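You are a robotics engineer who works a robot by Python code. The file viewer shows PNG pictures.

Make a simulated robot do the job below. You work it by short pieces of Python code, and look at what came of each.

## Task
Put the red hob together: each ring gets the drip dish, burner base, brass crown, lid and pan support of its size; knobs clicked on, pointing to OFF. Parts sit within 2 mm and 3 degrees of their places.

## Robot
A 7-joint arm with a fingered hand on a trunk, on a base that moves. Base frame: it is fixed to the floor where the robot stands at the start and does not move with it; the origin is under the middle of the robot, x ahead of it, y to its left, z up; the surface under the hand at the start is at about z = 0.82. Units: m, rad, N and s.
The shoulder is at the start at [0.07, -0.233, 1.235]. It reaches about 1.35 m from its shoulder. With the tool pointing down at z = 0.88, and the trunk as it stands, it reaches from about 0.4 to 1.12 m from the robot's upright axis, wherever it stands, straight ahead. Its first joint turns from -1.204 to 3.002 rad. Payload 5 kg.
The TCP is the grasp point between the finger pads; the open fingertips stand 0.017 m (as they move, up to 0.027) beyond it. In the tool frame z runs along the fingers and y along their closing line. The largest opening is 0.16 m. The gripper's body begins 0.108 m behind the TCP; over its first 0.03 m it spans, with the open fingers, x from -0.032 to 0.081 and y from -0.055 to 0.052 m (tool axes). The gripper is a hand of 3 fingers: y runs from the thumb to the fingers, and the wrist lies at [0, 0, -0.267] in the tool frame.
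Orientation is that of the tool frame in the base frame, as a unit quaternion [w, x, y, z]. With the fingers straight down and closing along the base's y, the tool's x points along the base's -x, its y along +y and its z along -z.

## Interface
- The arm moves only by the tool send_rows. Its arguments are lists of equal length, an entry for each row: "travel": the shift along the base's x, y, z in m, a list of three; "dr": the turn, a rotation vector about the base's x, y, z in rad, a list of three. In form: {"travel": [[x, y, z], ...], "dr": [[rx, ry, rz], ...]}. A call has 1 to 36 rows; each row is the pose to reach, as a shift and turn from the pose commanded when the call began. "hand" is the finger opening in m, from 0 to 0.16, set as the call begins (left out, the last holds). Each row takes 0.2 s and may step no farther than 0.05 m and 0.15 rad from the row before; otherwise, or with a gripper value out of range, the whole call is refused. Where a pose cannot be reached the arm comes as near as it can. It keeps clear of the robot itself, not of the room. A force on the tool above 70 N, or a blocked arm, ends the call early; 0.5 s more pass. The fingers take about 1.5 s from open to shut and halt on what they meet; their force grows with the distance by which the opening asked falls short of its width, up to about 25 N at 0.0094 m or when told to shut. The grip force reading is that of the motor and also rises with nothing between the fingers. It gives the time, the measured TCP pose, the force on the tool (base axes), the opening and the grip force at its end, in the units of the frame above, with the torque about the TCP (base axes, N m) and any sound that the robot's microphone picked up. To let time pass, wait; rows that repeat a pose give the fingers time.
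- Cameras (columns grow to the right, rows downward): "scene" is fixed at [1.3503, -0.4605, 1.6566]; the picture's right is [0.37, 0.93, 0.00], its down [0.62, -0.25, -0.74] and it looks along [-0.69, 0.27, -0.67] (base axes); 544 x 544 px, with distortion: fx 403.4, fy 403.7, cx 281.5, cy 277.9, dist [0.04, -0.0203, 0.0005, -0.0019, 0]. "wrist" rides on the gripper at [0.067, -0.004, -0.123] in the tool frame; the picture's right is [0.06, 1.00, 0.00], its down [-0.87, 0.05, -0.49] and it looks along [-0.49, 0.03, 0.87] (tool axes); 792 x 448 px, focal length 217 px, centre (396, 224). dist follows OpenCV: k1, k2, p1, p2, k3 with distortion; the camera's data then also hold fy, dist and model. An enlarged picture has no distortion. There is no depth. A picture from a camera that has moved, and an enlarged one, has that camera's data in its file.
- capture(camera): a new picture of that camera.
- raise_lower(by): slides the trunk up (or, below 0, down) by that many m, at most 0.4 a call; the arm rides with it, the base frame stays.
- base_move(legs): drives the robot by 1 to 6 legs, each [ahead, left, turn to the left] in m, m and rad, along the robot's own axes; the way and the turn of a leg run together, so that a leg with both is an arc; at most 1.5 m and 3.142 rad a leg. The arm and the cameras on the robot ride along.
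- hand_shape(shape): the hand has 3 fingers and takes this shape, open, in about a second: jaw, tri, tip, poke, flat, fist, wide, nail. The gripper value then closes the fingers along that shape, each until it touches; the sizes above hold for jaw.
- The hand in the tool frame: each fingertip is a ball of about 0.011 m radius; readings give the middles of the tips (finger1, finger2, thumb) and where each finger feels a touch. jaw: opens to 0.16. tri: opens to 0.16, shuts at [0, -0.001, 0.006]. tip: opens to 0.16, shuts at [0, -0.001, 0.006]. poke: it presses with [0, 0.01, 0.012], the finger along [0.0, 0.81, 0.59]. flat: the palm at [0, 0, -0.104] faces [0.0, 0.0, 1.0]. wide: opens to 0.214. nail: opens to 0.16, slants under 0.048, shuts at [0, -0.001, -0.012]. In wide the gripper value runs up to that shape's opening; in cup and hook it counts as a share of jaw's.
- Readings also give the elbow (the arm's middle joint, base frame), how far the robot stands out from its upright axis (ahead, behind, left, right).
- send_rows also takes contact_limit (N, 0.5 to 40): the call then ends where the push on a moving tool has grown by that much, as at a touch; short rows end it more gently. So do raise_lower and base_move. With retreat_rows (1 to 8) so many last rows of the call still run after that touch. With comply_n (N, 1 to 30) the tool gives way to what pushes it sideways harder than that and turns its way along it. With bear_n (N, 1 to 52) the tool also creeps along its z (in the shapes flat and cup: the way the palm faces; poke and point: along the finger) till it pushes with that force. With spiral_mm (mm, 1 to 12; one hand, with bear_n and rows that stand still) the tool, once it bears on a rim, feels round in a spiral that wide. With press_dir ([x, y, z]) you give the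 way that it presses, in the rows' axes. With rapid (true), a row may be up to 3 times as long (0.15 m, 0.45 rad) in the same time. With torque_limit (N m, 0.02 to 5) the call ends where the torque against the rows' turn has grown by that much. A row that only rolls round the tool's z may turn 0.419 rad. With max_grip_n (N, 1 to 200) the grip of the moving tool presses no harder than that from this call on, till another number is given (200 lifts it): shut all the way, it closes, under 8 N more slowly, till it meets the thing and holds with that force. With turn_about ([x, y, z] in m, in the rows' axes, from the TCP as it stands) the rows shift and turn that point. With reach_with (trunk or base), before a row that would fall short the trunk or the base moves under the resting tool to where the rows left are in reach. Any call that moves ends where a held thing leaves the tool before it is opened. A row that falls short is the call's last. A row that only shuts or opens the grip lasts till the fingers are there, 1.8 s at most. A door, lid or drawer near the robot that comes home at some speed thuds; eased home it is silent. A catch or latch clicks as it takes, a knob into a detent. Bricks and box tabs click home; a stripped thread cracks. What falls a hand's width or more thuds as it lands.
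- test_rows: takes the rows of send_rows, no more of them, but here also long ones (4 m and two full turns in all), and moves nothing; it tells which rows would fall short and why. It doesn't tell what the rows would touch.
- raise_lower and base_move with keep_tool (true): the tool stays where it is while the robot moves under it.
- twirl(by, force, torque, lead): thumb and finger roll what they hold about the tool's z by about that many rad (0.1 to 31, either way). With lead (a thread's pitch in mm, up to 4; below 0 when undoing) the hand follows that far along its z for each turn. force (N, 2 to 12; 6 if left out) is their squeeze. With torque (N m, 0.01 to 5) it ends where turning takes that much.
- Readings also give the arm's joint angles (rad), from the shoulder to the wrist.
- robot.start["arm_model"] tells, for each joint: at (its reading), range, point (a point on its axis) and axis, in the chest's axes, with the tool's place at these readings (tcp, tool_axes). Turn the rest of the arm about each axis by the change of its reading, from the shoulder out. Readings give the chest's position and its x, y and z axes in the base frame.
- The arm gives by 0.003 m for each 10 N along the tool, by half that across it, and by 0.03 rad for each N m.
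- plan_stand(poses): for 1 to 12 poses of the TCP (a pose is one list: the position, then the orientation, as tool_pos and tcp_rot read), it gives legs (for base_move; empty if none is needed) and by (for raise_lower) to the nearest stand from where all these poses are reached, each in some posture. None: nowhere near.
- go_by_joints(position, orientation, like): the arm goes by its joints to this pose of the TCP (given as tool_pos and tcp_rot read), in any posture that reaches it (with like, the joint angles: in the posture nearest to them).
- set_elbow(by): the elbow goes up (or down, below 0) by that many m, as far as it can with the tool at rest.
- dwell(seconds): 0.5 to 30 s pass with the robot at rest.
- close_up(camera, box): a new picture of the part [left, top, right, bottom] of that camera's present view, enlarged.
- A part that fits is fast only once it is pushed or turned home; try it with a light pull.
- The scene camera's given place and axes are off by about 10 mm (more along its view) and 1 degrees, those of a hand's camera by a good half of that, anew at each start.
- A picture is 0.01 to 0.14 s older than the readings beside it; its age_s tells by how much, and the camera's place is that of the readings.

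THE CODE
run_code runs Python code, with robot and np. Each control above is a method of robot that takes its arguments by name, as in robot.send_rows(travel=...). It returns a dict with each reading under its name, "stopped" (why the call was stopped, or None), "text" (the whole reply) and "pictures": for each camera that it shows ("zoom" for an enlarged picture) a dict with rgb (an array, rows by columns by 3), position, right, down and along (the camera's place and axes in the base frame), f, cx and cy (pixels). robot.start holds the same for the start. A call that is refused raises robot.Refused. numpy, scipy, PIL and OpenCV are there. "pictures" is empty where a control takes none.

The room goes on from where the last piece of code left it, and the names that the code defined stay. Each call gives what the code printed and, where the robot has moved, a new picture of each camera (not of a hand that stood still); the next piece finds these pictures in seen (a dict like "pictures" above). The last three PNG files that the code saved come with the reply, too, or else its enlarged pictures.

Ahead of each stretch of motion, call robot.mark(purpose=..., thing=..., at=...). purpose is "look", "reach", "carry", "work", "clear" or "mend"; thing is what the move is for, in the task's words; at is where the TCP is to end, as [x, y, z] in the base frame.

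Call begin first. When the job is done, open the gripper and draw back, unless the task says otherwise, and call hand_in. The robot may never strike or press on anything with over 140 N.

Request:
begin()

```text
The code runs in /workdir/runs/start0.
t: 0.0
tool_pos: [0.681, -0.1329, 1.156]
tcp_rot: [-0.001, 0.0, 1.0, 0.001]
force: [-0.4, 0.2, -0.3]
torque: [0.04, -0.01, 0.0]
gripper_width: 0.1598
finger_force: 0.0
shape: jaw
fingertips: [[0.0148, 0.0901, 0.0068], [-0.0158, 0.0901, 0.0074], [0.0002, -0.092, 0.0047]]
joint angles: [2.232, 0.572, -1.861, 1.932, -1.461, 0.538, 1.307]
elbow: [0.4637, -0.5077, 1.5291]
trunk travel left (down, up): [-0.625, 0.315]
robot x, y, heading: [0.003, 0.0028, 0.002]
stands out: [0.741, 0.28, 0.28, 0.6]
chest position: [0.0051, -0.0049, 1.235]
chest axes: [[1.0, 0.0, -0.0042], [0.0, 1.0, 0.0034], [0.0042, -0.0034, 1.0]]
at 0 s; pictures: scene, wrist
```

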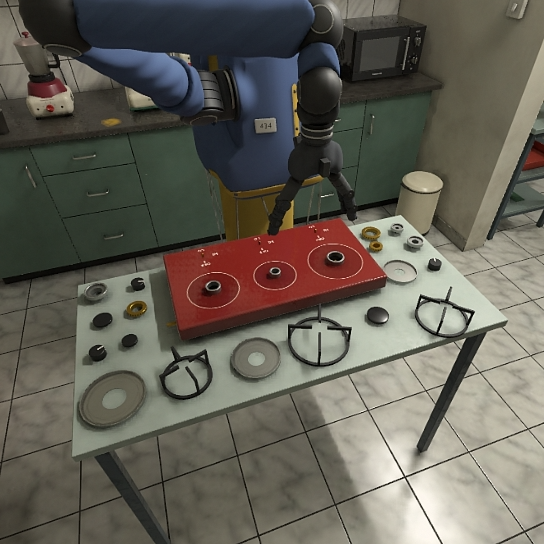

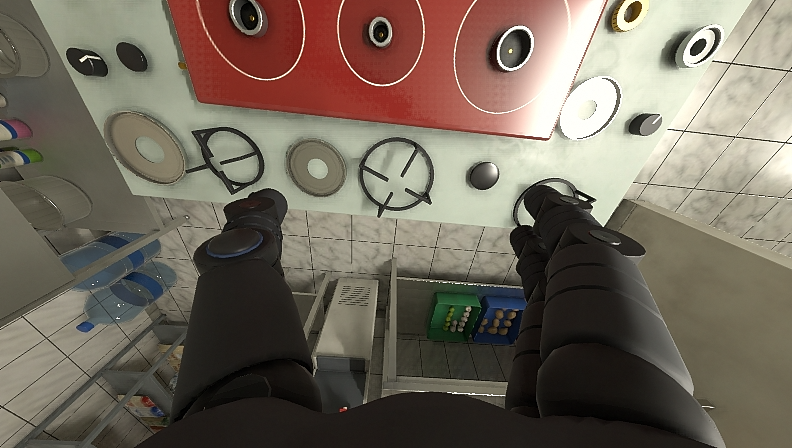

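```python
print(robot.start.keys())
print(robot.start['text'])
for k,v in robot.start['pictures'].items():
    print(k,{a:b for a,b in v.items() if a!='rgb'})
print(robot.start['arm_model'])
from PIL import Image
def save(img,n): Image.fromarray(img).save(n)
Z={}
for n,b in dict(left=[70,260,180,370],mid=[160,210,390,340],right=[345,205,455,315]).items():
    r=robot.close_up(camera='scene',box=b)
    Z[n]=r['pictures']['zoom']
    print({a:b for a,b in Z[n].items() if a!='rgb'},Z[n]['rgb'].shape)
    save(Z[n]['rgb'],n+'.png')
```

```text
dict_keys(['stopped', 'text', 't', 'tool_pos', 'tcp_rot', 'force', 'torque', 'gripper_width', 'finger_force', 'shape', 'fingertips', 'joint angles', 'elbow', 'trunk travel left (down, up)', 'robot x, y, heading', 'stands out', 'chest position', 'chest axes', 'pictures', 'arm_model'])
t: 0.0
tool_pos: [0.681, -0.1329, 1.156]
tcp_rot: [-0.001, 0.0, 1.0, 0.001]
force: [-0.4, 0.2, -0.3]
torque: [0.04, -0.01, 0.0]
gripper_width: 0.1598
finger_force: 0.0
shape: jaw
fingertips: [[0.0148, 0.0901, 0.0068], [-0.0158, 0.0901, 0.0074], [0.0002, -0.092, 0.0047]]
joint angles: [2.232, 0.572, -1.861, 1.932, -1.461, 0.538, 1.307]
elbow: [0.4637, -0.5077, 1.5291]
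trunk travel left (down, up): [-0.625, 0.315]
robot x, y, heading: [0.003, 0.0028, 0.002]
stands out: [0.741, 0.28, 0.28, 0.6]
chest position: [0.0051, -0.0049, 1.235]
chest axes: [[1.0, 0.0, -0.0042], [0.0, 1.0, 0.0034], [0.0042, -0.0034, 1.0]]
scene {'position': array([ 1.3503, -0.4605,  1.6566]), 'right': array([0.367 , 0.9302, 0.    ]), 'down': array([ 0.6217, -0.2453, -0.7439]), 'along': array([-0.692 ,  0.273 , -0.6683]), 'f': 403.4, 'cx': 281.5, 'cy': 277.9, 'fy': 403.7, 'dist': array([ 0.04  , -0.0203,  0.0005, -0.0019,  0.    ]), 'model': 'radial', 'age_s': 0.039}
wrist {'position': array([ 0.6167, -0.1362,  1.279 ]), 'right': array([-0.0622,  0.9981,  0.0023]), 'down': array([0.869 , 0.0531, 0.4921]), 'along': array([ 0.491 ,  0.0327, -0.8705]), 'f': 217.1, 'cx': 396.0, 'cy': 224.0, 'age_s': 0.033}
{'at': [2.23228, 0.57264, -1.86104, 1.93173, -1.46102, 0.53826, 1.30708], 'range': [[-1.15192, 2.96706], [-0.40143, 2.56563], [-2.56563, 2.56563], [0.03491, 2.51327], [-1.46608, 1.46608], [-2.00713, 2.00713], [-3.00197, 3.00197]], 'point': [[0.0648, -0.141, 0.0013], [0.0648, -0.229, 0.0016], [0.1761, -0.32, 0.0894], [0.458, -0.502, 0.2977], [0.6223, -0.1097, 0.2761], [0.6696, -0.1228, 0.1956], [0.67, -0.1231, 0.1406]], 'axis': [[0.0, -1.0, 0.0034], [0.6177, -0.0027, -0.7864], [0.6609, -0.5402, 0.5209], [-0.4698, 0.2435, 0.8485], [0.825, -0.2209, 0.5202], [0.2608, 0.9654, -0.0036], [0.0076, -0.0057, -1.0]], 'slides': [False, False, False, False, False, False, False], 'tcp': [0.6716, -0.1243, -0.0711], 'tool_axes': [[-1.0, 0.0, -0.0076], [0.0001, 1.0, -0.0057], [0.0076, -0.0057, -1.0]]}
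{'position': array([ 1.3503, -0.4605,  1.6566]), 'right': array([0.367 , 0.9302, 0.    ]), 'down': array([ 0.6217, -0.2453, -0.7439]), 'along': array([-0.692 ,  0.273 , -0.6683]), 'f': 2007.9, 'cx': 1042.9, 'cy': 88.6, 'age_s': 0.039} (544, 544, 3)
{'position': array([ 1.3503, -0.4605,  1.6566]), 'right': array([0.367 , 0.9302, 0.    ]), 'down': array([ 0.6217, -0.2453, -0.7439]), 'along': array([-0.692 ,  0.273 , -0.6683]), 'f': 957.0, 'cx': 286.7, 'cy': 278.8, 'age_s': 0.039} (544, 544, 3)
{'position': array([ 1.3503, -0.4605,  1.6566]), 'right': array([0.367 , 0.9302, 0.    ]), 'down': array([ 0.6217, -0.2453, -0.7439]), 'along': array([-0.692 ,  0.273 , -0.6683]), 'f': 1999.0, 'cx': -313.4, 'cy': 360.4, 'age_s': 0.039} (544, 544, 3)
at 0 s; pictures: left.png, mid.png, right.png
```

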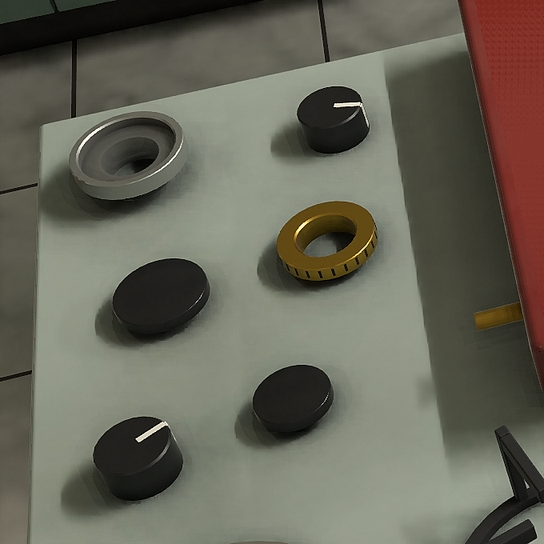

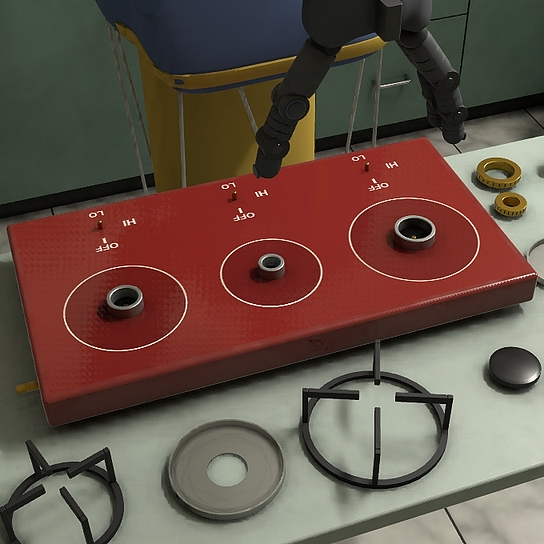

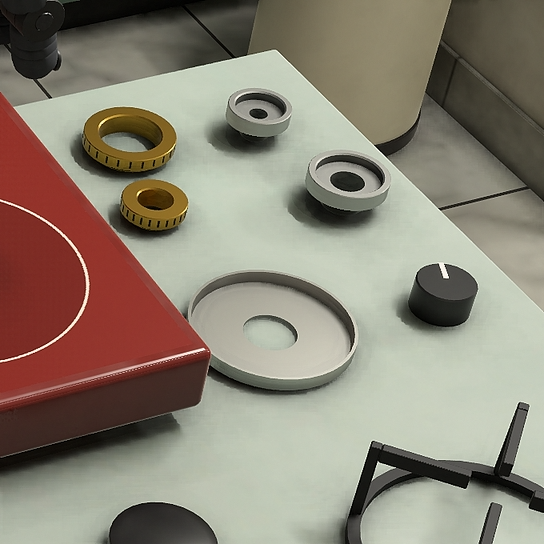

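```python
def zoom(cam,box,n=None):
    r=robot.close_up(camera=cam,box=[int(b) for b in box])
    z=r['pictures']['zoom']
    if n: save(z['rgb'],n+'.png'); Z[n]=z
    return z
zoom('scene',[180,235,260,315],'a');zoom('scene',[240,220,320,300],'b');zoom('scene',[295,215,375,295],'c')
```

```text
at 0 s; pictures: a.png, b.png, c.png
```

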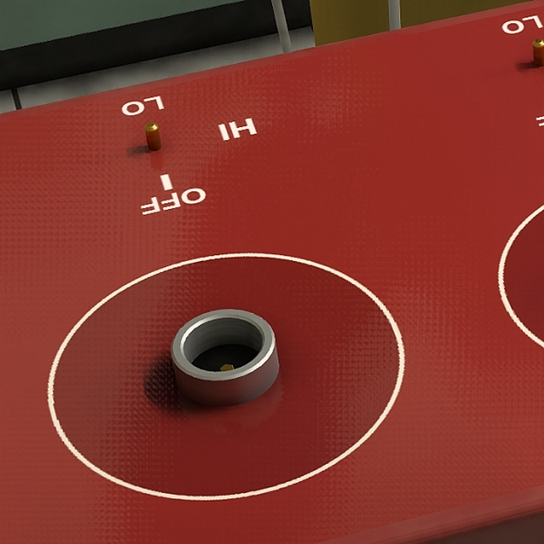

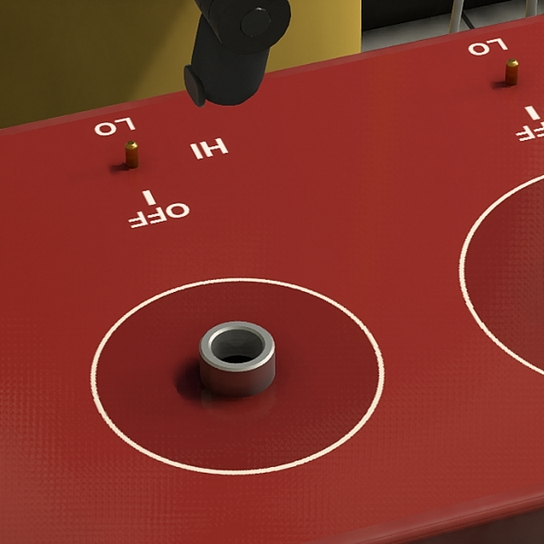

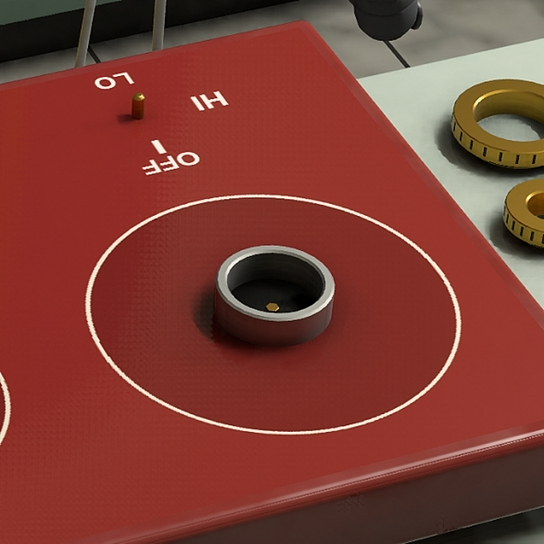

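```python
zoom('scene',[70,320,220,470],'d');zoom('scene',[222,275,362,415],'e');zoom('scene',[355,235,485,365],'f')
```

```text
at 0 s; pictures: d.png, e.png, f.png
```

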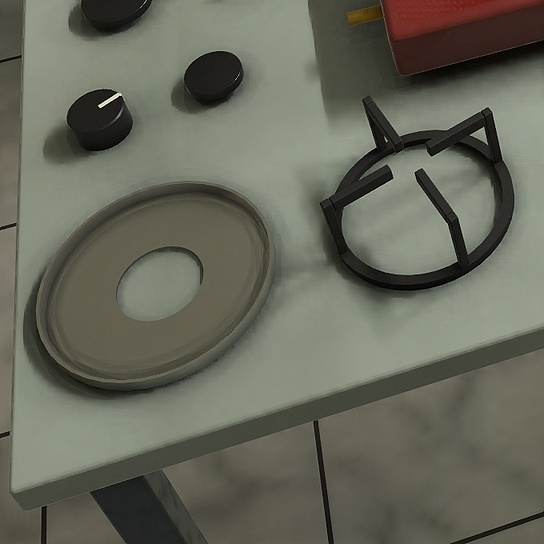

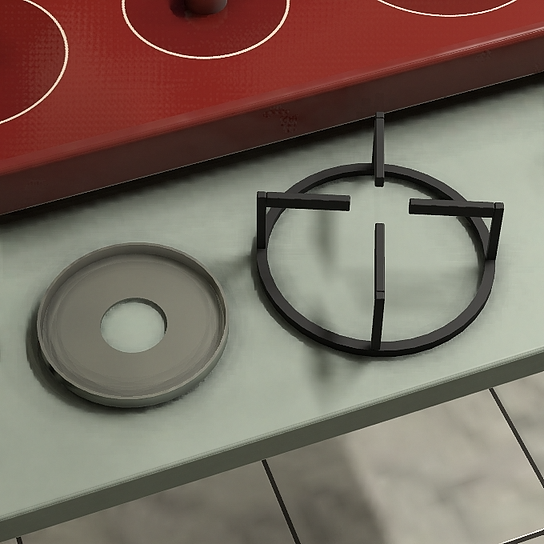

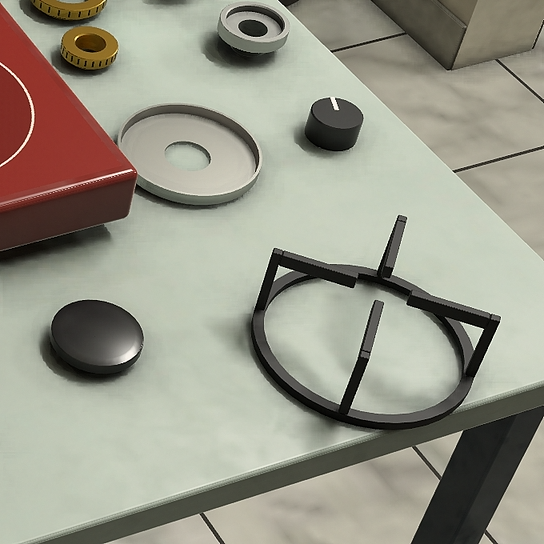

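```python
zoom('wrist',[50,20,300,220],'g');zoom('wrist',[270,0,540,230],'h');zoom('wrist',[480,0,750,240],'i')
for k in 'ghi': print({a:b for a,b in Z[k].items() if a!='rgb'},Z[k]['rgb'].shape)
```

```text
{'position': array([ 0.6167, -0.1362,  1.279 ]), 'right': array([-0.0622,  0.9981,  0.0023]), 'down': array([0.869 , 0.0531, 0.4921]), 'along': array([ 0.491 ,  0.0327, -0.8705]), 'f': 486.3, 'cx': 887.0, 'cy': 457.0, 'age_s': 0.033} (448, 792, 3)
{'position': array([ 0.6167, -0.1362,  1.279 ]), 'right': array([-0.0622,  0.9981,  0.0023]), 'down': array([0.869 , 0.0531, 0.4921]), 'along': array([ 0.491 ,  0.0327, -0.8705]), 'f': 422.9, 'cx': 378.5, 'cy': 436.3, 'age_s': 0.033} (448, 792, 3)
{'position': array([ 0.6167, -0.1362,  1.279 ]), 'right': array([-0.0622,  0.9981,  0.0023]), 'down': array([0.869 , 0.0531, 0.4921]), 'along': array([ 0.491 ,  0.0327, -0.8705]), 'f': 405.3, 'cx': 52.8, 'cy': 418.1, 'age_s': 0.033} (448, 792, 3)
at 0 s; pictures: g.png, h.png, i.png
```

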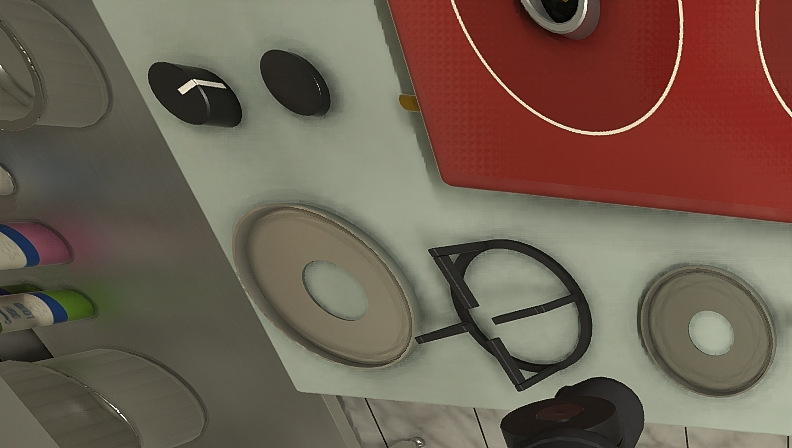

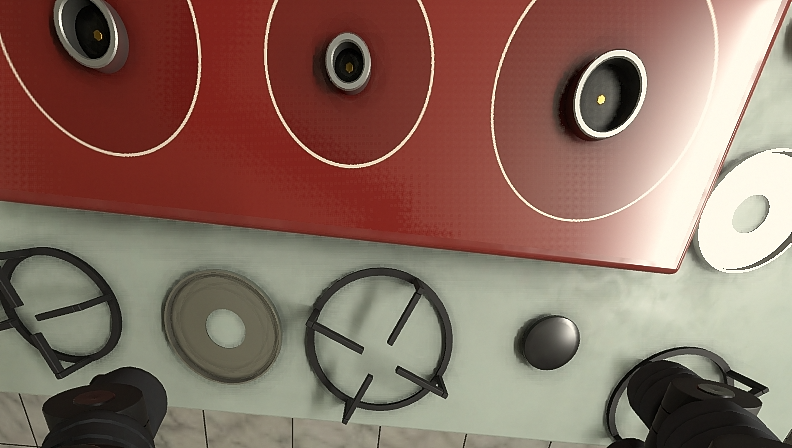

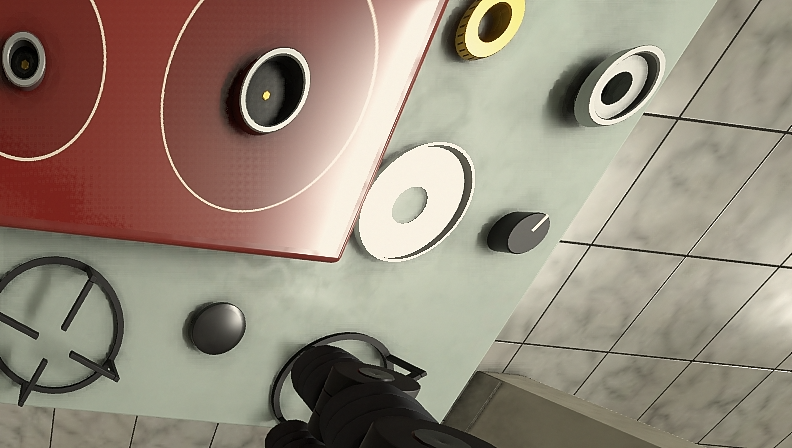

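```python
import cv2, pickle
from scipy.spatial.transform import Rotation as Rot
from scipy.optimize import least_squares
from scipy import ndimage as ndi
np.set_printoptions(precision=4,suppress=True,linewidth=150)
def ray(c,uv):
    d=np.array(c['along'])+np.array(c['right'])*(uv[0]-c['cx'])/c['f']+np.array(c['down'])*(uv[1]-c['cy'])/c['f']
    return np.array(c['position']),d/np.linalg.norm(d)
def tri(*obs):
    A=np.zeros((3,3));b=np.zeros(3);R=[]
    for c,uv in obs:
        o,d=ray(c,uv);M=np.eye(3)-np.outer(d,d);A+=M;b+=M@o;R.append((o,M))
    p=np.linalg.solve(A,b)
    return p,[round(float(np.linalg.norm(M@(p-o))),4) for o,M in R]
def onz(c,uv,z):
    o,d=ray(c,uv);return o+d*(z-o[2])/d[2]
for n,a,b in [('colM',('a',(224.5,344.5)),('h',(85,28))),('colS',('b',(236.5,346)),('h',(348,62))),('colL',('c',(275,282)),('h',(610,94))),
 ('nozM',('a',(226,367)),('h',(97,35))),('nozL',('c',(273,307)),('h',(601,99))),('hobFL',('mid',(45,402)),('g',(443,184))),('hobFR',('right',(209,352)),('h',(677,271))),
 ('tabFL',('d',(10,490)),('g',(298,391))),('dishL',('d',(160,283)),('g',(335,290))),('dishA',('e',(133,325)),('h',(225,328))),('dishB',('f',(187,156)),('i',(409,205))),
 ('knobFL',('left',(137,440)),('g',(180,91))),('knobR',('right',(445,277)),('i',(532,229))),('lidS',('left',(292,395)),('g',(292,80))),('lidL',('f',(97,332)),('h',(553,342))),('baseM',('right',(348,175)),('i',(625,84)))]:
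    print(n,*tri((Z[a[0]],a[1]),(Z[b[0]],b[1])))
```

```text
colM [ 0.5303 -0.337   0.9011] [0.0013, 0.0013]
colS [ 0.5386 -0.1607  0.9061] [0.0001, 0.0001]
colL [0.5449 0.0248 0.9067] [0.0034, 0.0034]
nozM [ 0.5301 -0.3372  0.8881] [0.002, 0.002]
nozL [0.5455 0.0249 0.8932] [0.0034, 0.0034]
hobFL [ 0.6366 -0.4528  0.8809] [0.0017, 0.0017]
hobFR [0.6572 0.1347 0.8847] [0.0039, 0.0039]
tabFL [ 0.8363 -0.7206  0.8171] [0.0022, 0.0022]
dishL [ 0.7315 -0.6291  0.8216] [0.0017, 0.0017]
dishA [ 0.7489 -0.2918  0.8262] [0.0002, 0.0002]
dishB [0.6087 0.2196 0.8321] [0.0048, 0.0048]
knobFL [ 0.5895 -0.6521  0.8419] [0.0028, 0.0028]
knobR [0.6211 0.3376 0.8491] [0.0057, 0.0057]
lidS [ 0.5773 -0.5777  0.8311] [0.0022, 0.0022]
lidL [0.74   0.0622 0.8379] [0.0032, 0.0032]
baseM [0.5096 0.3437 0.8499] [0.0058, 0.0058]
at 0 s; pictures: none, as the robot has not moved
```

```python
LIB = r'''
import numpy as np, cv2, pickle
from PIL import Image
from scipy.spatial.transform import Rotation as Rot
from scipy.optimize import least_squares
from scipy import ndimage as ndi
CAL={'scene':np.zeros(6),'wrist':np.zeros(6)}
def camRt(c,cal=None):
    R=np.array([c['right'],c['down'],c['along']],float).T
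    U,_,V=np.linalg.svd(R);R=U@V
    d=(cal or CAL)[c['kind']]
    return R@Rot.from_rotvec(d[3:6]).as_matrix(), np.array(c['position'],float)+R@d[:3]
def proj(c,P,cal=None):
    R,t=camRt(c,cal);q=(np.atleast_2d(P)-t)@R
    return np.c_[q[:,0]/q[:,2]*c['f']+c['cx'],q[:,1]/q[:,2]*c['f']+c['cy']]
def rays(c,uv,cal=None):
    R,t=camRt(c,cal);uv=np.atleast_2d(uv).astype(float)
    d=np.c_[(uv[:,0]-c['cx'])/c['f'],(uv[:,1]-c['cy'])/c['f'],np.ones(len(uv))]@R.T
    return t,d/np.linalg.norm(d,axis=1)[:,None]
def onz(c,uv,z,cal=None):
    t,d=rays(c,uv,cal);return t+d*((z-t[2])/d[:,2])[:,None]
def tri(*obs):
    A=np.zeros((3,3));b=np.zeros(3);L=[]
    for c,uv in obs:
        o,d=rays(c,uv);d=d[0];M=np.eye(3)-np.outer(d,d);A+=M;b+=M@o;L.append((o,M))
    p=np.linalg.solve(A,b)
    return p,[round(float(np.linalg.norm(M@(p-o))),4) for o,M in L]
def circ(C,n=180,a0=0,a1=360):
    a=np.radians(np.linspace(a0,a1,n,endpoint=False))
    return np.c_[C[0]+C[3]*np.cos(a),C[1]+C[3]*np.sin(a),np.full(n,C[2])]
def cres(c,uv,C,cal=None):
    # pixel distance of the points uv from the picture of the level circle C=(x,y,z,r)
    P=onz(c,uv,C[2],cal);a=np.arctan2(P[:,1]-C[1],P[:,0]-C[0])
    f=lambda a:proj(c,np.c_[C[0]+C[3]*np.cos(a),C[1]+C[3]*np.sin(a),np.full(len(a),C[2])],cal)
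    p=f(a);t=f(a+1e-3)-p;t/=np.linalg.norm(t,axis=1)[:,None]
    return (uv-p)[:,0]*t[:,1]-(uv-p)[:,1]*t[:,0]
def edges(c,C,w=6,mode='edge',n=180,a0=0,a1=360,thr=4,chan=None,sig=0.8):
    img=c['rgb'].astype(float)
    P=circ(C,n,a0,a1);p=proj(c,P)
    Q=P.copy();Q[:,:2]+=1e-4*np.c_[-(P[:,1]-C[1]),P[:,0]-C[0]]
    t=proj(c,Q)-p;t/=np.linalg.norm(t,axis=1)[:,None];nn=np.c_[t[:,1],-t[:,0]]
    ctr=proj(c,np.array(C[:3]))[0];nn*=np.sign(((p-ctr)*nn).sum(1))[:,None]
    s=np.arange(-w-3,w+3.01,0.25);out=[]
    ims=[img[...,k] for k in range(3)] if chan is None else [img@np.array(chan,float)]
    ims=[ndi.gaussian_filter(i,sig) for i in ims];H,W=img.shape[:2]
    for pi,ni in zip(p,nn):
        xy=pi+s[:,None]*ni-0.5
        if xy.min()<1 or xy[:,0].max()>W-2 or xy[:,1].max()>H-2: continue
        v=np.array([ndi.map_coordinates(i,[xy[:,1],xy[:,0]],order=1) for i in ims])
        if mode=='ridge':
            g=ndi.gaussian_filter1d(v.mean(0),4);g=g-np.median(g)
        else:
            d=ndi.gaussian_filter1d(v,2,axis=1,order=1)*4
            g={'edge':np.sqrt((d**2).mean(0)),'up':d.mean(0),'down':-d.mean(0)}[mode]
        g2=np.where(abs(s)<=w,g,-1e9);k=int(np.argmax(g2))
        if g[k]<thr or g[k]<g[k-1] or g[k]<g[k+1]: continue
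        den=g[k-1]-2*g[k]+g[k+1];o=0.5*(g[k-1]-g[k+1])/den if den<0 else 0
        out.append(pi+(s[k]+0.25*o)*ni)
    return np.array(out).reshape(-1,2)
def fitc(obs,C,free=(0,1,3),fs=0.5):
    C=np.array(C,float);free=list(free)
    def f(x):
        D=C.copy();D[free]=x
        return np.concatenate([cres(c,uv,D) for c,uv in obs])
    r=least_squares(f,C[free],loss='cauchy',f_scale=fs,x_scale=1e-3)
    C[free]=r.x;return C,r.fun
def track(c,C,ws=(10,4,2),free=(0,1,3),**k):
    for w in ws:
        uv=edges(c,C,w,**k)
        if len(uv)<8: return np.array(C),uv,9
        C,res=fitc([(c,uv)],C,free,fs=max(0.5,w/5))
    return C,uv[abs(res)<1.2],float(np.median(abs(res)))
def fitpts(c,uv,z):
    P=onz(c,uv,z);A=np.c_[2*P[:,:2],np.ones(len(P))];x=np.linalg.lstsq(A,(P[:,:2]**2).sum(1),rcond=None)[0]
    return np.array([x[0],x[1],z,np.sqrt(x[2]+x[0]**2+x[1]**2)])
def draw(c,circles=(),pts=(),name=None,scale=1):
    im=cv2.resize(np.ascontiguousarray(c['rgb']),None,fx=scale,fy=scale,interpolation=cv2.INTER_CUBIC)
    cols=[(0,255,0),(0,255,255),(255,0,255),(255,255,0),(80,120,255),(255,128,0)]
    for i,C in enumerate(circles):
        for p in proj(c,circ(C,72)):
            if abs(p).max()<5000: cv2.circle(im,(int((p[0]*scale-.5)*16),int((p[1]*scale-.5)*16)),10,cols[i%6],-1,cv2.LINE_AA,4)
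    for uv in pts:
        for p in np.atleast_2d(uv): cv2.circle(im,(int((p[0]*scale-.5)*16),int((p[1]*scale-.5)*16)),12,(255,0,0),-1,cv2.LINE_AA,4)
    if name: Image.fromarray(im).save(name+'.png')
    return im
'''
open('lib.py','w').write(LIB); exec(LIB)
for k in Z: Z[k]['kind']='wrist' if k in 'ghi' and len(k)==1 else 'scene'
def zoom(cam,box,n=None):
    r=robot.close_up(camera=cam,box=[int(round(b)) for b in box])
    z=r['pictures']['zoom'];z['kind']=cam
    if n: Z[n]=z
    return z
S0=dict(robot.start['pictures']['scene']);S0['kind']='scene'
W0=dict(robot.start['pictures']['wrist']);W0['kind']='wrist'
def zoomat(base,P,rad,n=None,minz=6):
    # enlarged picture around the point P with radius rad (m)
    pts=np.array([np.array(P[:3])+rad*np.array([np.cos(a),np.sin(a),0]) for a in np.arange(0,6.28,.3)])
    uv=proj(base,pts);H,W=base['rgb'].shape[:2]
    if base['kind']=='scene':
        x=(uv-[base['cx'],base['cy']])/base['f'];r2=(x**2).sum(1)[:,None];uv=x*(1+.04*r2-.0203*r2**2)*base['f']+[base['cx'],base['cy']]
    lo,hi=uv.min(0),uv.max(0);m=(lo+hi)/2;s=max((hi-lo)[0]/W,(hi-lo)[1]/H,1/minz);s=min(s,1)
    h=np.array([W,H])*s/2;m=np.clip(m,h,np.array([W,H])-h)
    return zoom(base['kind'],[m[0]-h[0],m[1]-h[1],m[0]+h[0],m[1]+h[1]],n)
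ringpts={'M':('a',[(50,390),(245,255),(403,360),(205,498),(100,295),(350,450)]),'S':('b',[(93,378),(240,279),(382,375),(235,473)]),'L':('c',[(87,300),(255,195),(459,320),(290,433)])}
RING={};OBS=[]
for k,(n,p) in ringpts.items():
    C=fitpts(Z[n],p,0.885);C,uv,e=track(Z[n],C,mode='ridge',chan=[0,.5,.5],thr=15)
    RING[k]=C;print(k,C,len(uv),e);OBS.append(('ring'+k,Z[n],uv))
    z=zoomat(W0,C,C[3]+.015,'w0'+k)
    C2,uv,e=track(z,C,ws=(30,10,3),mode='ridge',chan=[0,.5,.5],thr=15);print('  wrist',C2,len(uv),e);OBS.append(('ring'+k,z,uv))
    draw(z,[C],[uv],'t'+k)
```

```text
M [ 0.5271 -0.3381  0.885   0.0712] 180 0.6696292226705968
  wrist [ 0.5314 -0.336   0.885   0.069 ] 104 0.12869842646148796
S [ 0.532  -0.1579  0.885   0.0614] 180 0.553705380475698
  wrist [ 0.5373 -0.161   0.885   0.0597] 125 0.09852770814045013
L [0.5375 0.0332 0.885  0.0817] 179 0.7240398246547384
  wrist [0.5438 0.0249 0.885  0.0797] 119 0.08759022578611624
at 0 s; pictures: tM.png, tS.png, tL.png
```

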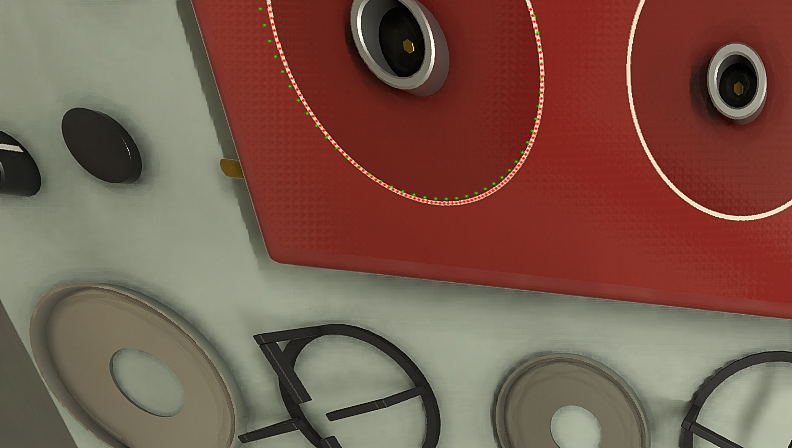

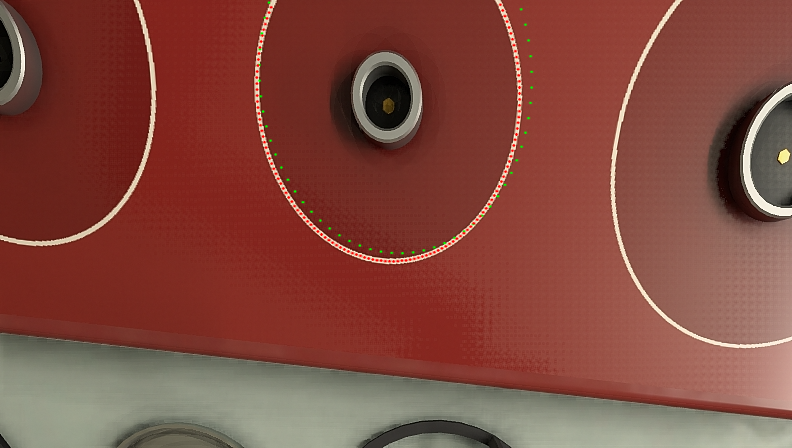

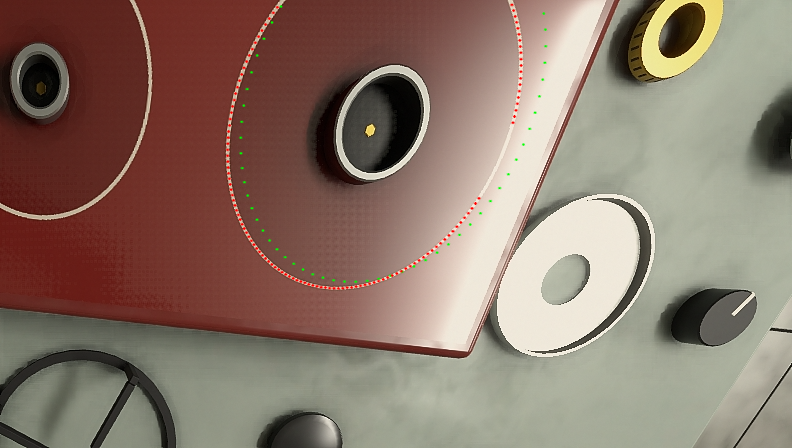

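```python
LIB2=r'''
def ba(OBS,FEAT,PTS=None,pobs=(),ties=(),verbose=True,wscene=1.0):
    # OBS: (name,cam,uv) on circles FEAT[name]=(x,y,z,r); pobs: (name,cam,uv) of points PTS[name]
    PTS=PTS or {}
    names=sorted({o[0] for o in OBS});pn=sorted({o[0] for o in pobs})
    x0=np.r_[CAL['scene'],CAL['wrist'],np.concatenate([FEAT[n] for n in names]),np.concatenate([PTS[n] for n in pn]) if pn else []]
    def un(x):
        cal={'scene':x[:6],'wrist':x[6:12]}
        F={n:x[12+4*i:16+4*i] for i,n in enumerate(names)};k=12+4*len(names)
        return cal,F,{n:x[k+3*i:k+3*i+3] for i,n in enumerate(pn)}
    def f(x):
        cal,F,P=un(x);r=[]
        for n,c,uv in OBS:
            u=uv[::max(1,len(uv)//30)]
            r.append(cres(c,u,F[n],cal)/(0.8 if c['kind']=='wrist' else 0.8/wscene))
        for n,c,uv in pobs: r.append((proj(c,P[n],cal)[0]-uv)/1.5)
        r.append(x[:6]/[.008,.008,.015,.012,.012,.012]);r.append(x[6:12]/[.004,.004,.007,.008,.008,.008])
        for a,b,dz in ties: r.append([((F.get(a,P.get(a)))[2]-(F.get(b,P.get(b)))[2]-dz)/1e-4])
        return np.concatenate(r)
    r=least_squares(f,x0,x_scale=1e-3,loss='soft_l1',f_scale=1.5)
    cal,F,P=un(r.x);CAL.update({k:v.copy() for k,v in cal.items()});FEAT.update({k:v.copy() for k,v in F.items()});PTS.update({k:v.copy() for k,v in P.items()})
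    if verbose:
        print('cal',CAL);sd=np.sqrt(np.diag(np.linalg.pinv(r.jac.T@r.jac)));print('sd',sd[:12])
        for n in names: print(n,FEAT[n],[round(float(np.sqrt((cres(c,uv,FEAT[n])**2).mean())),2) for m,c,uv in OBS if m==n])
        for n in pn: print(n,PTS[n],[np.round(proj(c,PTS[n])[0]-uv,1).tolist() for m,c,uv in pobs if m==n])
'''
open('lib2.py','w').write(LIB2);exec(LIB2)
FEAT={'ring'+k:v for k,v in RING.items()}
TIES=[('ringM','ringS',0),('ringL','ringS',0)]
ba(OBS,FEAT,ties=TIES)
for n,P in dict(dL=(0.7315,-0.6291,0.825),dA=(0.7489,-0.2918,0.8262),dB=(0.6087,0.2196,0.828)).items():
    zs=zoomat(S0,P,.085 if n=='dL' else .07,'s0'+n);zw=zoomat(W0,P,.085 if n=='dL' else .07,'w0'+n)
    Image.fromarray(np.hstack([zs['rgb'],np.pad(zw['rgb'],((0,96),(0,0),(0,0)))])).save(n+'.png')
```

```text
cal {'scene': array([ 0.0014,  0.0005,  0.0003, -0.0082, -0.0063,  0.0058]), 'wrist': array([-0.0003, -0.0001, -0.0006,  0.0035, -0.0072, -0.0019])}
sd [0.0054 0.0059 0.0138 0.0014 0.0046 0.0041 0.0038 0.004  0.0055 0.004  0.0032 0.0053]
ringL [0.5409 0.0255 0.8751 0.0814] [0.08, 0.09]
ringM [ 0.5266 -0.3453  0.8751  0.0714] [0.09, 0.08]
ringS [ 0.5334 -0.1649  0.8751  0.0613] [0.08, 0.1]
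at 0 s; pictures: dL.png, dA.png, dB.png
```

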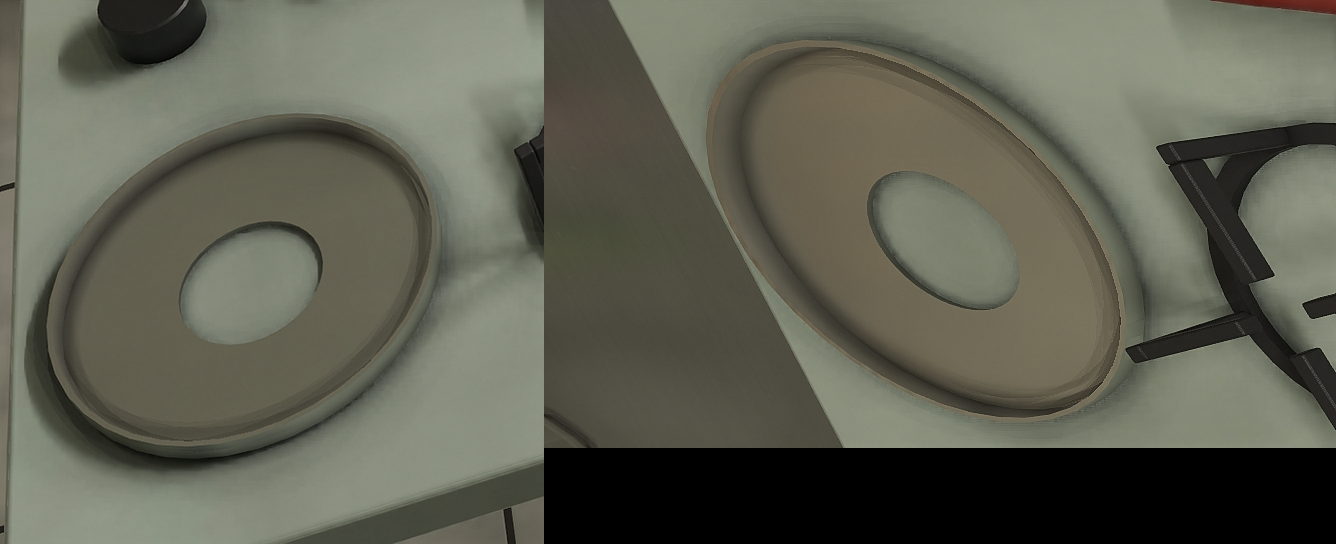

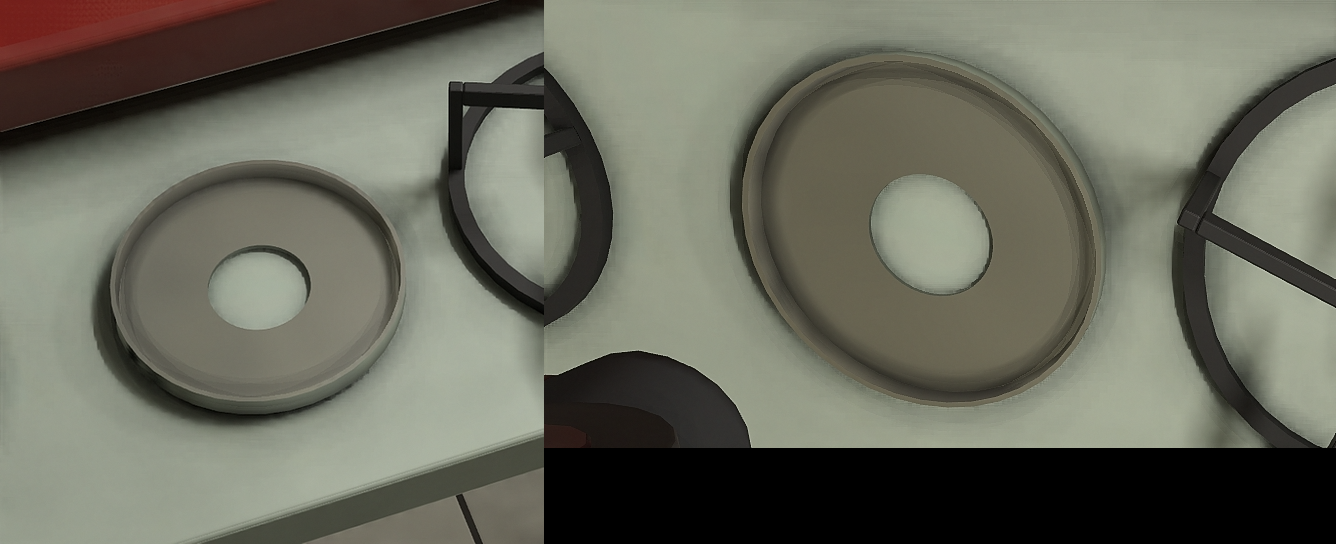

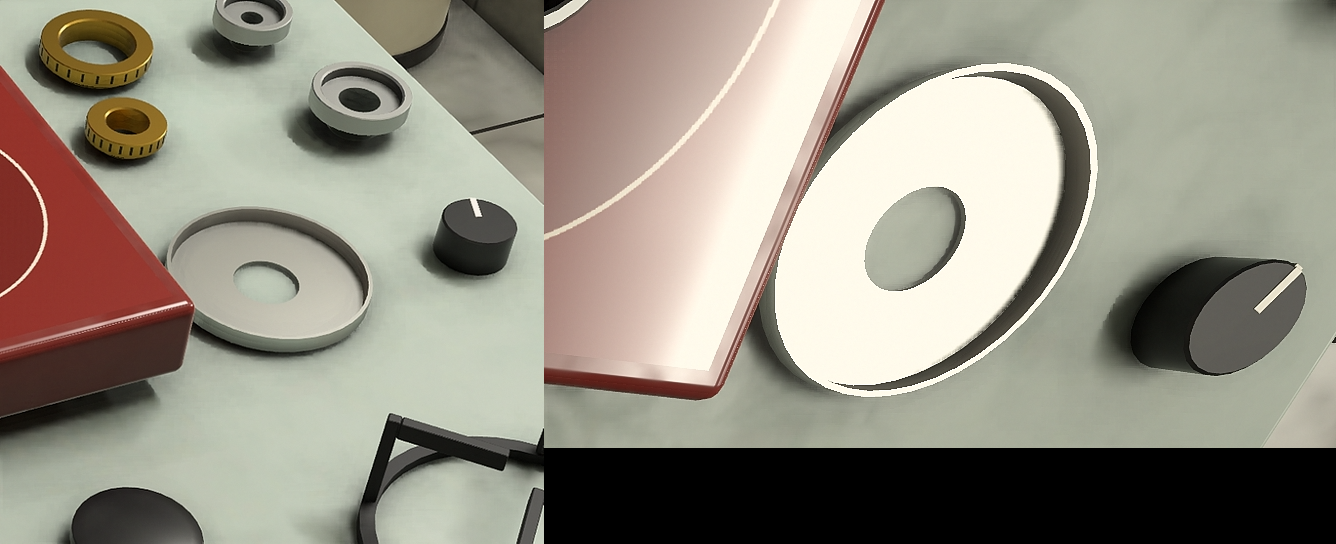

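```python
def addc(name,n,p,z,off=0,ws=(3,2),**k):
    c=Z[n];p=np.array(p,float)-[off,0]
    C=fitpts(c,p,z);C,uv,e=track(c,C,ws=ws,**k)
    print(name,n,C,len(uv),round(e,2));OBS.append((name,c,uv));FEAT.setdefault(name,C);return C
addc('dLrim','s0dL',[(47,320),(300,114),(440,215),(165,446)],.822)
addc('dLhole','s0dL',[(179,300),(270,222),(323,265),(228,345)],.814)
addc('dLrim','w0dL',[(706,130),(805,41),(1124,330),(1020,422)],.822,544)
addc('dLhole','w0dL',[(867,208),(908,171),(1020,275),(980,310)],.814,544)
addc('dArim','s0dA',[(111,285),(262,160),(405,275),(255,401)],.822)
addc('dAhole','s0dA',[(208,290),(260,245),(311,285),(258,330)],.814)
addc('dArim','w0dA',[(742,200),(895,53),(1101,260),(950,407)],.822,544)
addc('dAhole','w0dA',[(870,228),(920,174),(993,242),(943,296)],.814,544)
addc('dBrim','s0dB',[(167,262),(250,207),(374,290),(290,339)],.822)
addc('dBhole','s0dB',[(233,280),(262,261),(299,287),(270,303)],.814)
addc('dBrim','w0dB',[(1098,170),(1005,63),(870,397),(775,290)],.822,544)
addc('dBhole','w0dB',[(864,255),(935,187),(966,218),(895,291)],.814,544)
addc('colM','a',[(172,348),(228,309),(277,340),(222,379)],.895)
addc('colS','b',[(199,346),(237,321),(275,346),(236,371)],.895)
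addc('colL','c',[(216,282),(272,246),(335,283),(277,319)],.895)
addc('colM','w0M',[(352,20),(420,90),(437,55),(385,75)],.895)
addc('colS','w0S',[(352,92),(385,52),(421,97),(388,142)],.895)
addc('colL','w0L',[(336,140),(395,65),(430,105),(370,181)],.895)
TIES+=[('dLrim','dArim',0),('dBrim','dArim',0),('dLhole','dAhole',0),('dBhole','dAhole',0),('colM','colS',0),('colL','colS',0)]
ba(OBS,FEAT,ties=TIES)
for n in ['dL','dA','dB']:
    a=draw(Z['s0'+n],[FEAT[n+'rim'],FEAT[n+'hole']]);b=draw(Z['w0'+n],[FEAT[n+'rim'],FEAT[n+'hole']])
    Image.fromarray(np.hstack([a,np.pad(b,((0,96),(0,0),(0,0)))])).save(n+'.png')
```

```text
dLrim s0dL [ 0.7297 -0.6401  0.822   0.0723] 129 0.13
dLhole s0dL [ 0.7298 -0.6401  0.814   0.0269] 154 0.07
dLrim w0dL [ 0.7338 -0.6435  0.822   0.0727] 117 0.19
dLhole w0dL [ 0.7338 -0.6434  0.814   0.027 ] 138 0.06
dArim s0dA [ 0.7481 -0.2981  0.822   0.0623] 154 0.12
dAhole s0dA [ 0.7481 -0.2981  0.814   0.0218] 161 0.07
dArim w0dA [ 0.7522 -0.3002  0.822   0.0626] 142 0.19
dAhole w0dA [ 0.7517 -0.2997  0.814   0.0216] 155 0.26
dBrim s0dB [0.6054 0.223  0.822  0.0512] 142 0.27
dBhole s0dB [0.6043 0.2232 0.814  0.0169] 127 0.07
dBrim w0dB [0.6075 0.223  0.822  0.0525] 180 0.17
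dBhole w0dB [0.6075 0.2229 0.814  0.0168] 180 0.12
colM a [ 0.532  -0.3459  0.895   0.0209] 170 0.1
colS b [ 0.5389 -0.1668  0.895   0.0159] 164 0.11
colL c [0.5463 0.0224 0.895  0.0257] 145 0.26
colM w0M [ 0.5277 -0.3424  0.895   0.0207] 128 0.1
colS w0S [ 0.5349 -0.1642  0.895   0.0155] 167 0.28
colL w0L [0.5417 0.0236 0.895  0.0248] 180 0.1
cal {'scene': array([ 0.0017,  0.0002,  0.0011, -0.0083, -0.0065,  0.0056]), 'wrist': array([-0.0004, -0.0001, -0.0005,  0.004 , -0.0071, -0.0014])}
sd [0.0053 0.0058 0.0138 0.0008 0.0045 0.0041 0.0038 0.004  0.0055 0.0011 0.003  0.0053]
colL [0.5408 0.0258 0.8901 0.0254] [0.77, 0.74]
colM [ 0.5264 -0.3449  0.8901  0.0209] [0.29, 0.2]
colS [ 0.5337 -0.1646  0.8902  0.0157] [0.55, 0.53]
dAhole [ 0.7504 -0.2984  0.8177  0.0215] [0.52, 0.57]
dArim [ 0.7507 -0.2987  0.8259  0.062 ] [0.29, 0.31]
dBhole [0.6075 0.22   0.8179 0.0167] [0.31, 0.24]
dBrim [0.6075 0.2201 0.8258 0.0519] [1.83, 0.58]
dLhole [ 0.7324 -0.6389  0.8178  0.0268] [0.15, 0.13]
dLrim [ 0.7324 -0.6388  0.8259  0.072 ] [0.19, 0.27]
ringL [0.5408 0.0254 0.8754 0.0813] [0.1, 0.09]
ringM [ 0.5265 -0.3451  0.8753  0.0713] [0.13, 0.11]
ringS [ 0.5333 -0.1648  0.8753  0.0613] [0.07, 0.1]
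at 0 s; pictures: dL.png, dA.png, dB.png
```

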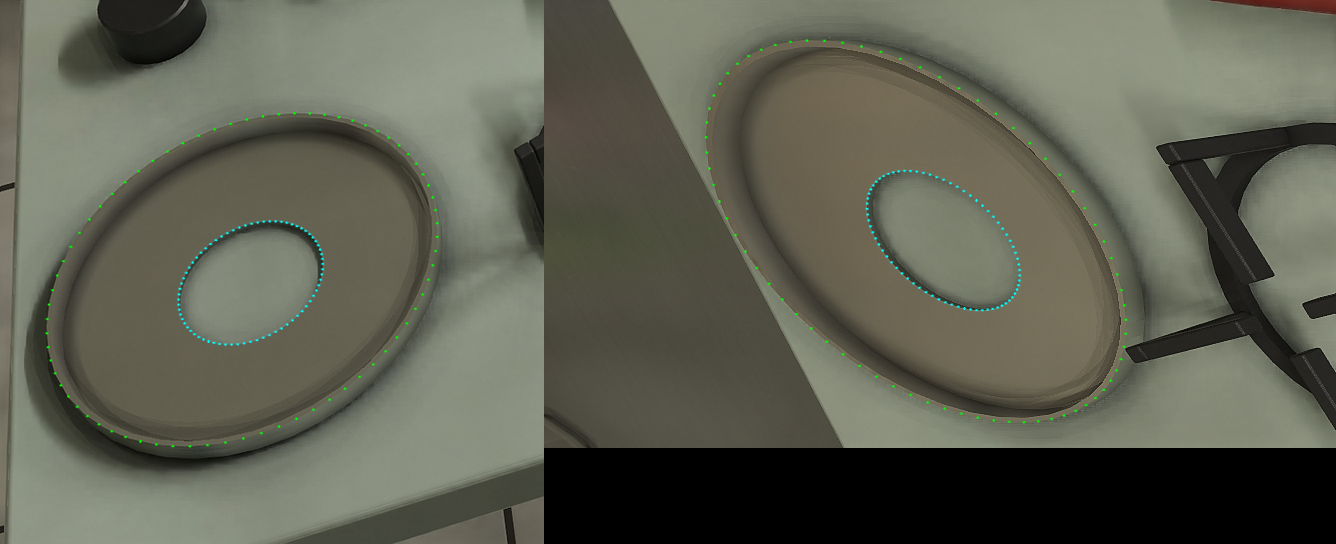

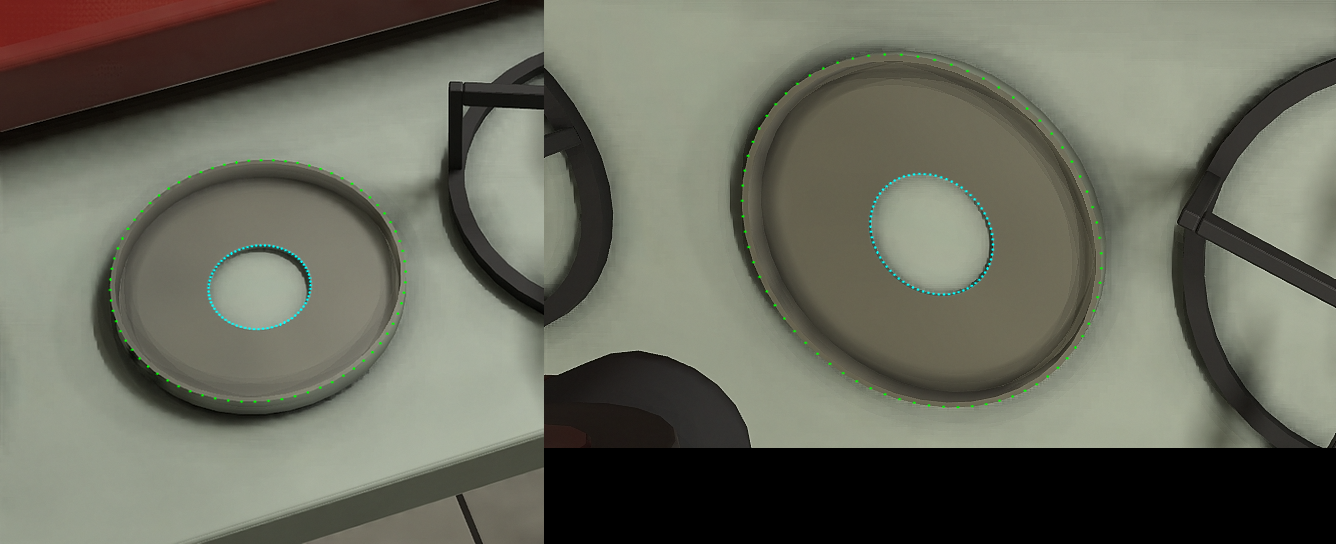

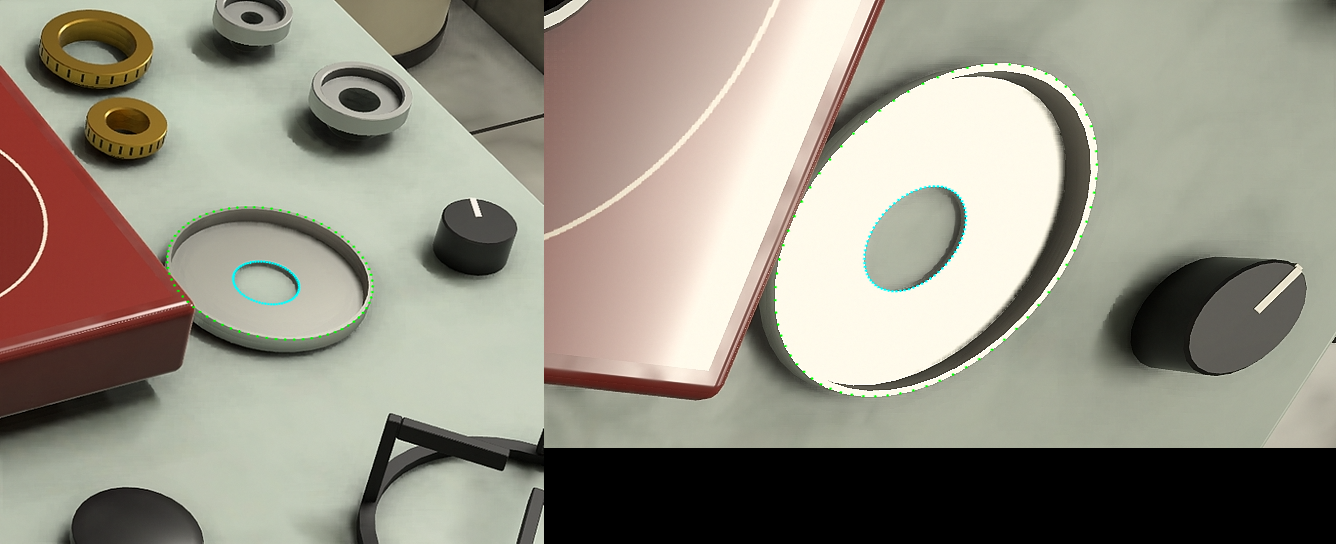

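```python
ZT=0.816
approx={}
for n,uv in dict(bL=(127,150),k1=(331,105),cM=(327,232),lM=(160,293),lS=(293,394),k2=(136,445)).items(): approx[n]=onz(Z['left'],uv,ZT+.016)[0]
for n,uv in dict(cL=(129,132),cS=(154,198),bS=(259,106),bM=(348,175),k3=(443,281)).items(): approx[n]=onz(Z['right'],uv,ZT+.016)[0]
approx['lL']=onz(Z['f'],(97,332),ZT+.012)[0]
for n in approx: print(n,approx[n])
def crop(z,P,h=90,s=2):
    u=proj(z,P)[0];x0=int(u[0]-h);y0=int(u[1]-h)
    im=np.pad(z['rgb'],((300,300),(300,300),(0,0)))[y0+300:y0+300+2*h,x0+300:x0+300+2*h]
    c=dict(z);c['rgb']=cv2.resize(im,None,fx=s,fy=s,interpolation=cv2.INTER_CUBIC);c['f']=z['f']*s;c['cx']=(z['cx']-x0)*s;c['cy']=(z['cy']-y0)*s
    return c
for n,P in approx.items():
    z=zoomat(S0,P,.04);Z['s0'+n]=crop(z,P-[0,0,.004])
def sheet(ims,name,cols=3):
    while len(ims)%cols: ims=ims+[np.zeros_like(ims[0])]
    Image.fromarray(np.vstack([np.hstack(ims[i:i+cols]) for i in range(0,len(ims),cols)])).save(name+'.png')
sheet([Z['s0'+n]['rgb'] for n in ['bL','bM','bS','cL','cM','cS']],'s1')
sheet([Z['s0'+n]['rgb'] for n in ['lL','lM','lS','k1','k2','k3']],'s2')
```

```text
bL [ 0.3555 -0.6575  0.832 ]
k1 [ 0.3606 -0.5403  0.832 ]
cM [ 0.4686 -0.5553  0.832 ]
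lM [ 0.4816 -0.6465  0.832 ]
lS [ 0.582 -0.586  0.832]
k2 [ 0.5862 -0.6645  0.832 ]
cL [0.4045 0.2367 0.832 ]
cS [0.4758 0.2135 0.832 ]
bS [0.412  0.3377 0.832 ]
bM [0.5031 0.3481 0.832 ]
k3 [0.619 0.338 0.832]
lL [0.7423 0.0584 0.828 ]
at 0 s; pictures: s1.png, s2.png
```

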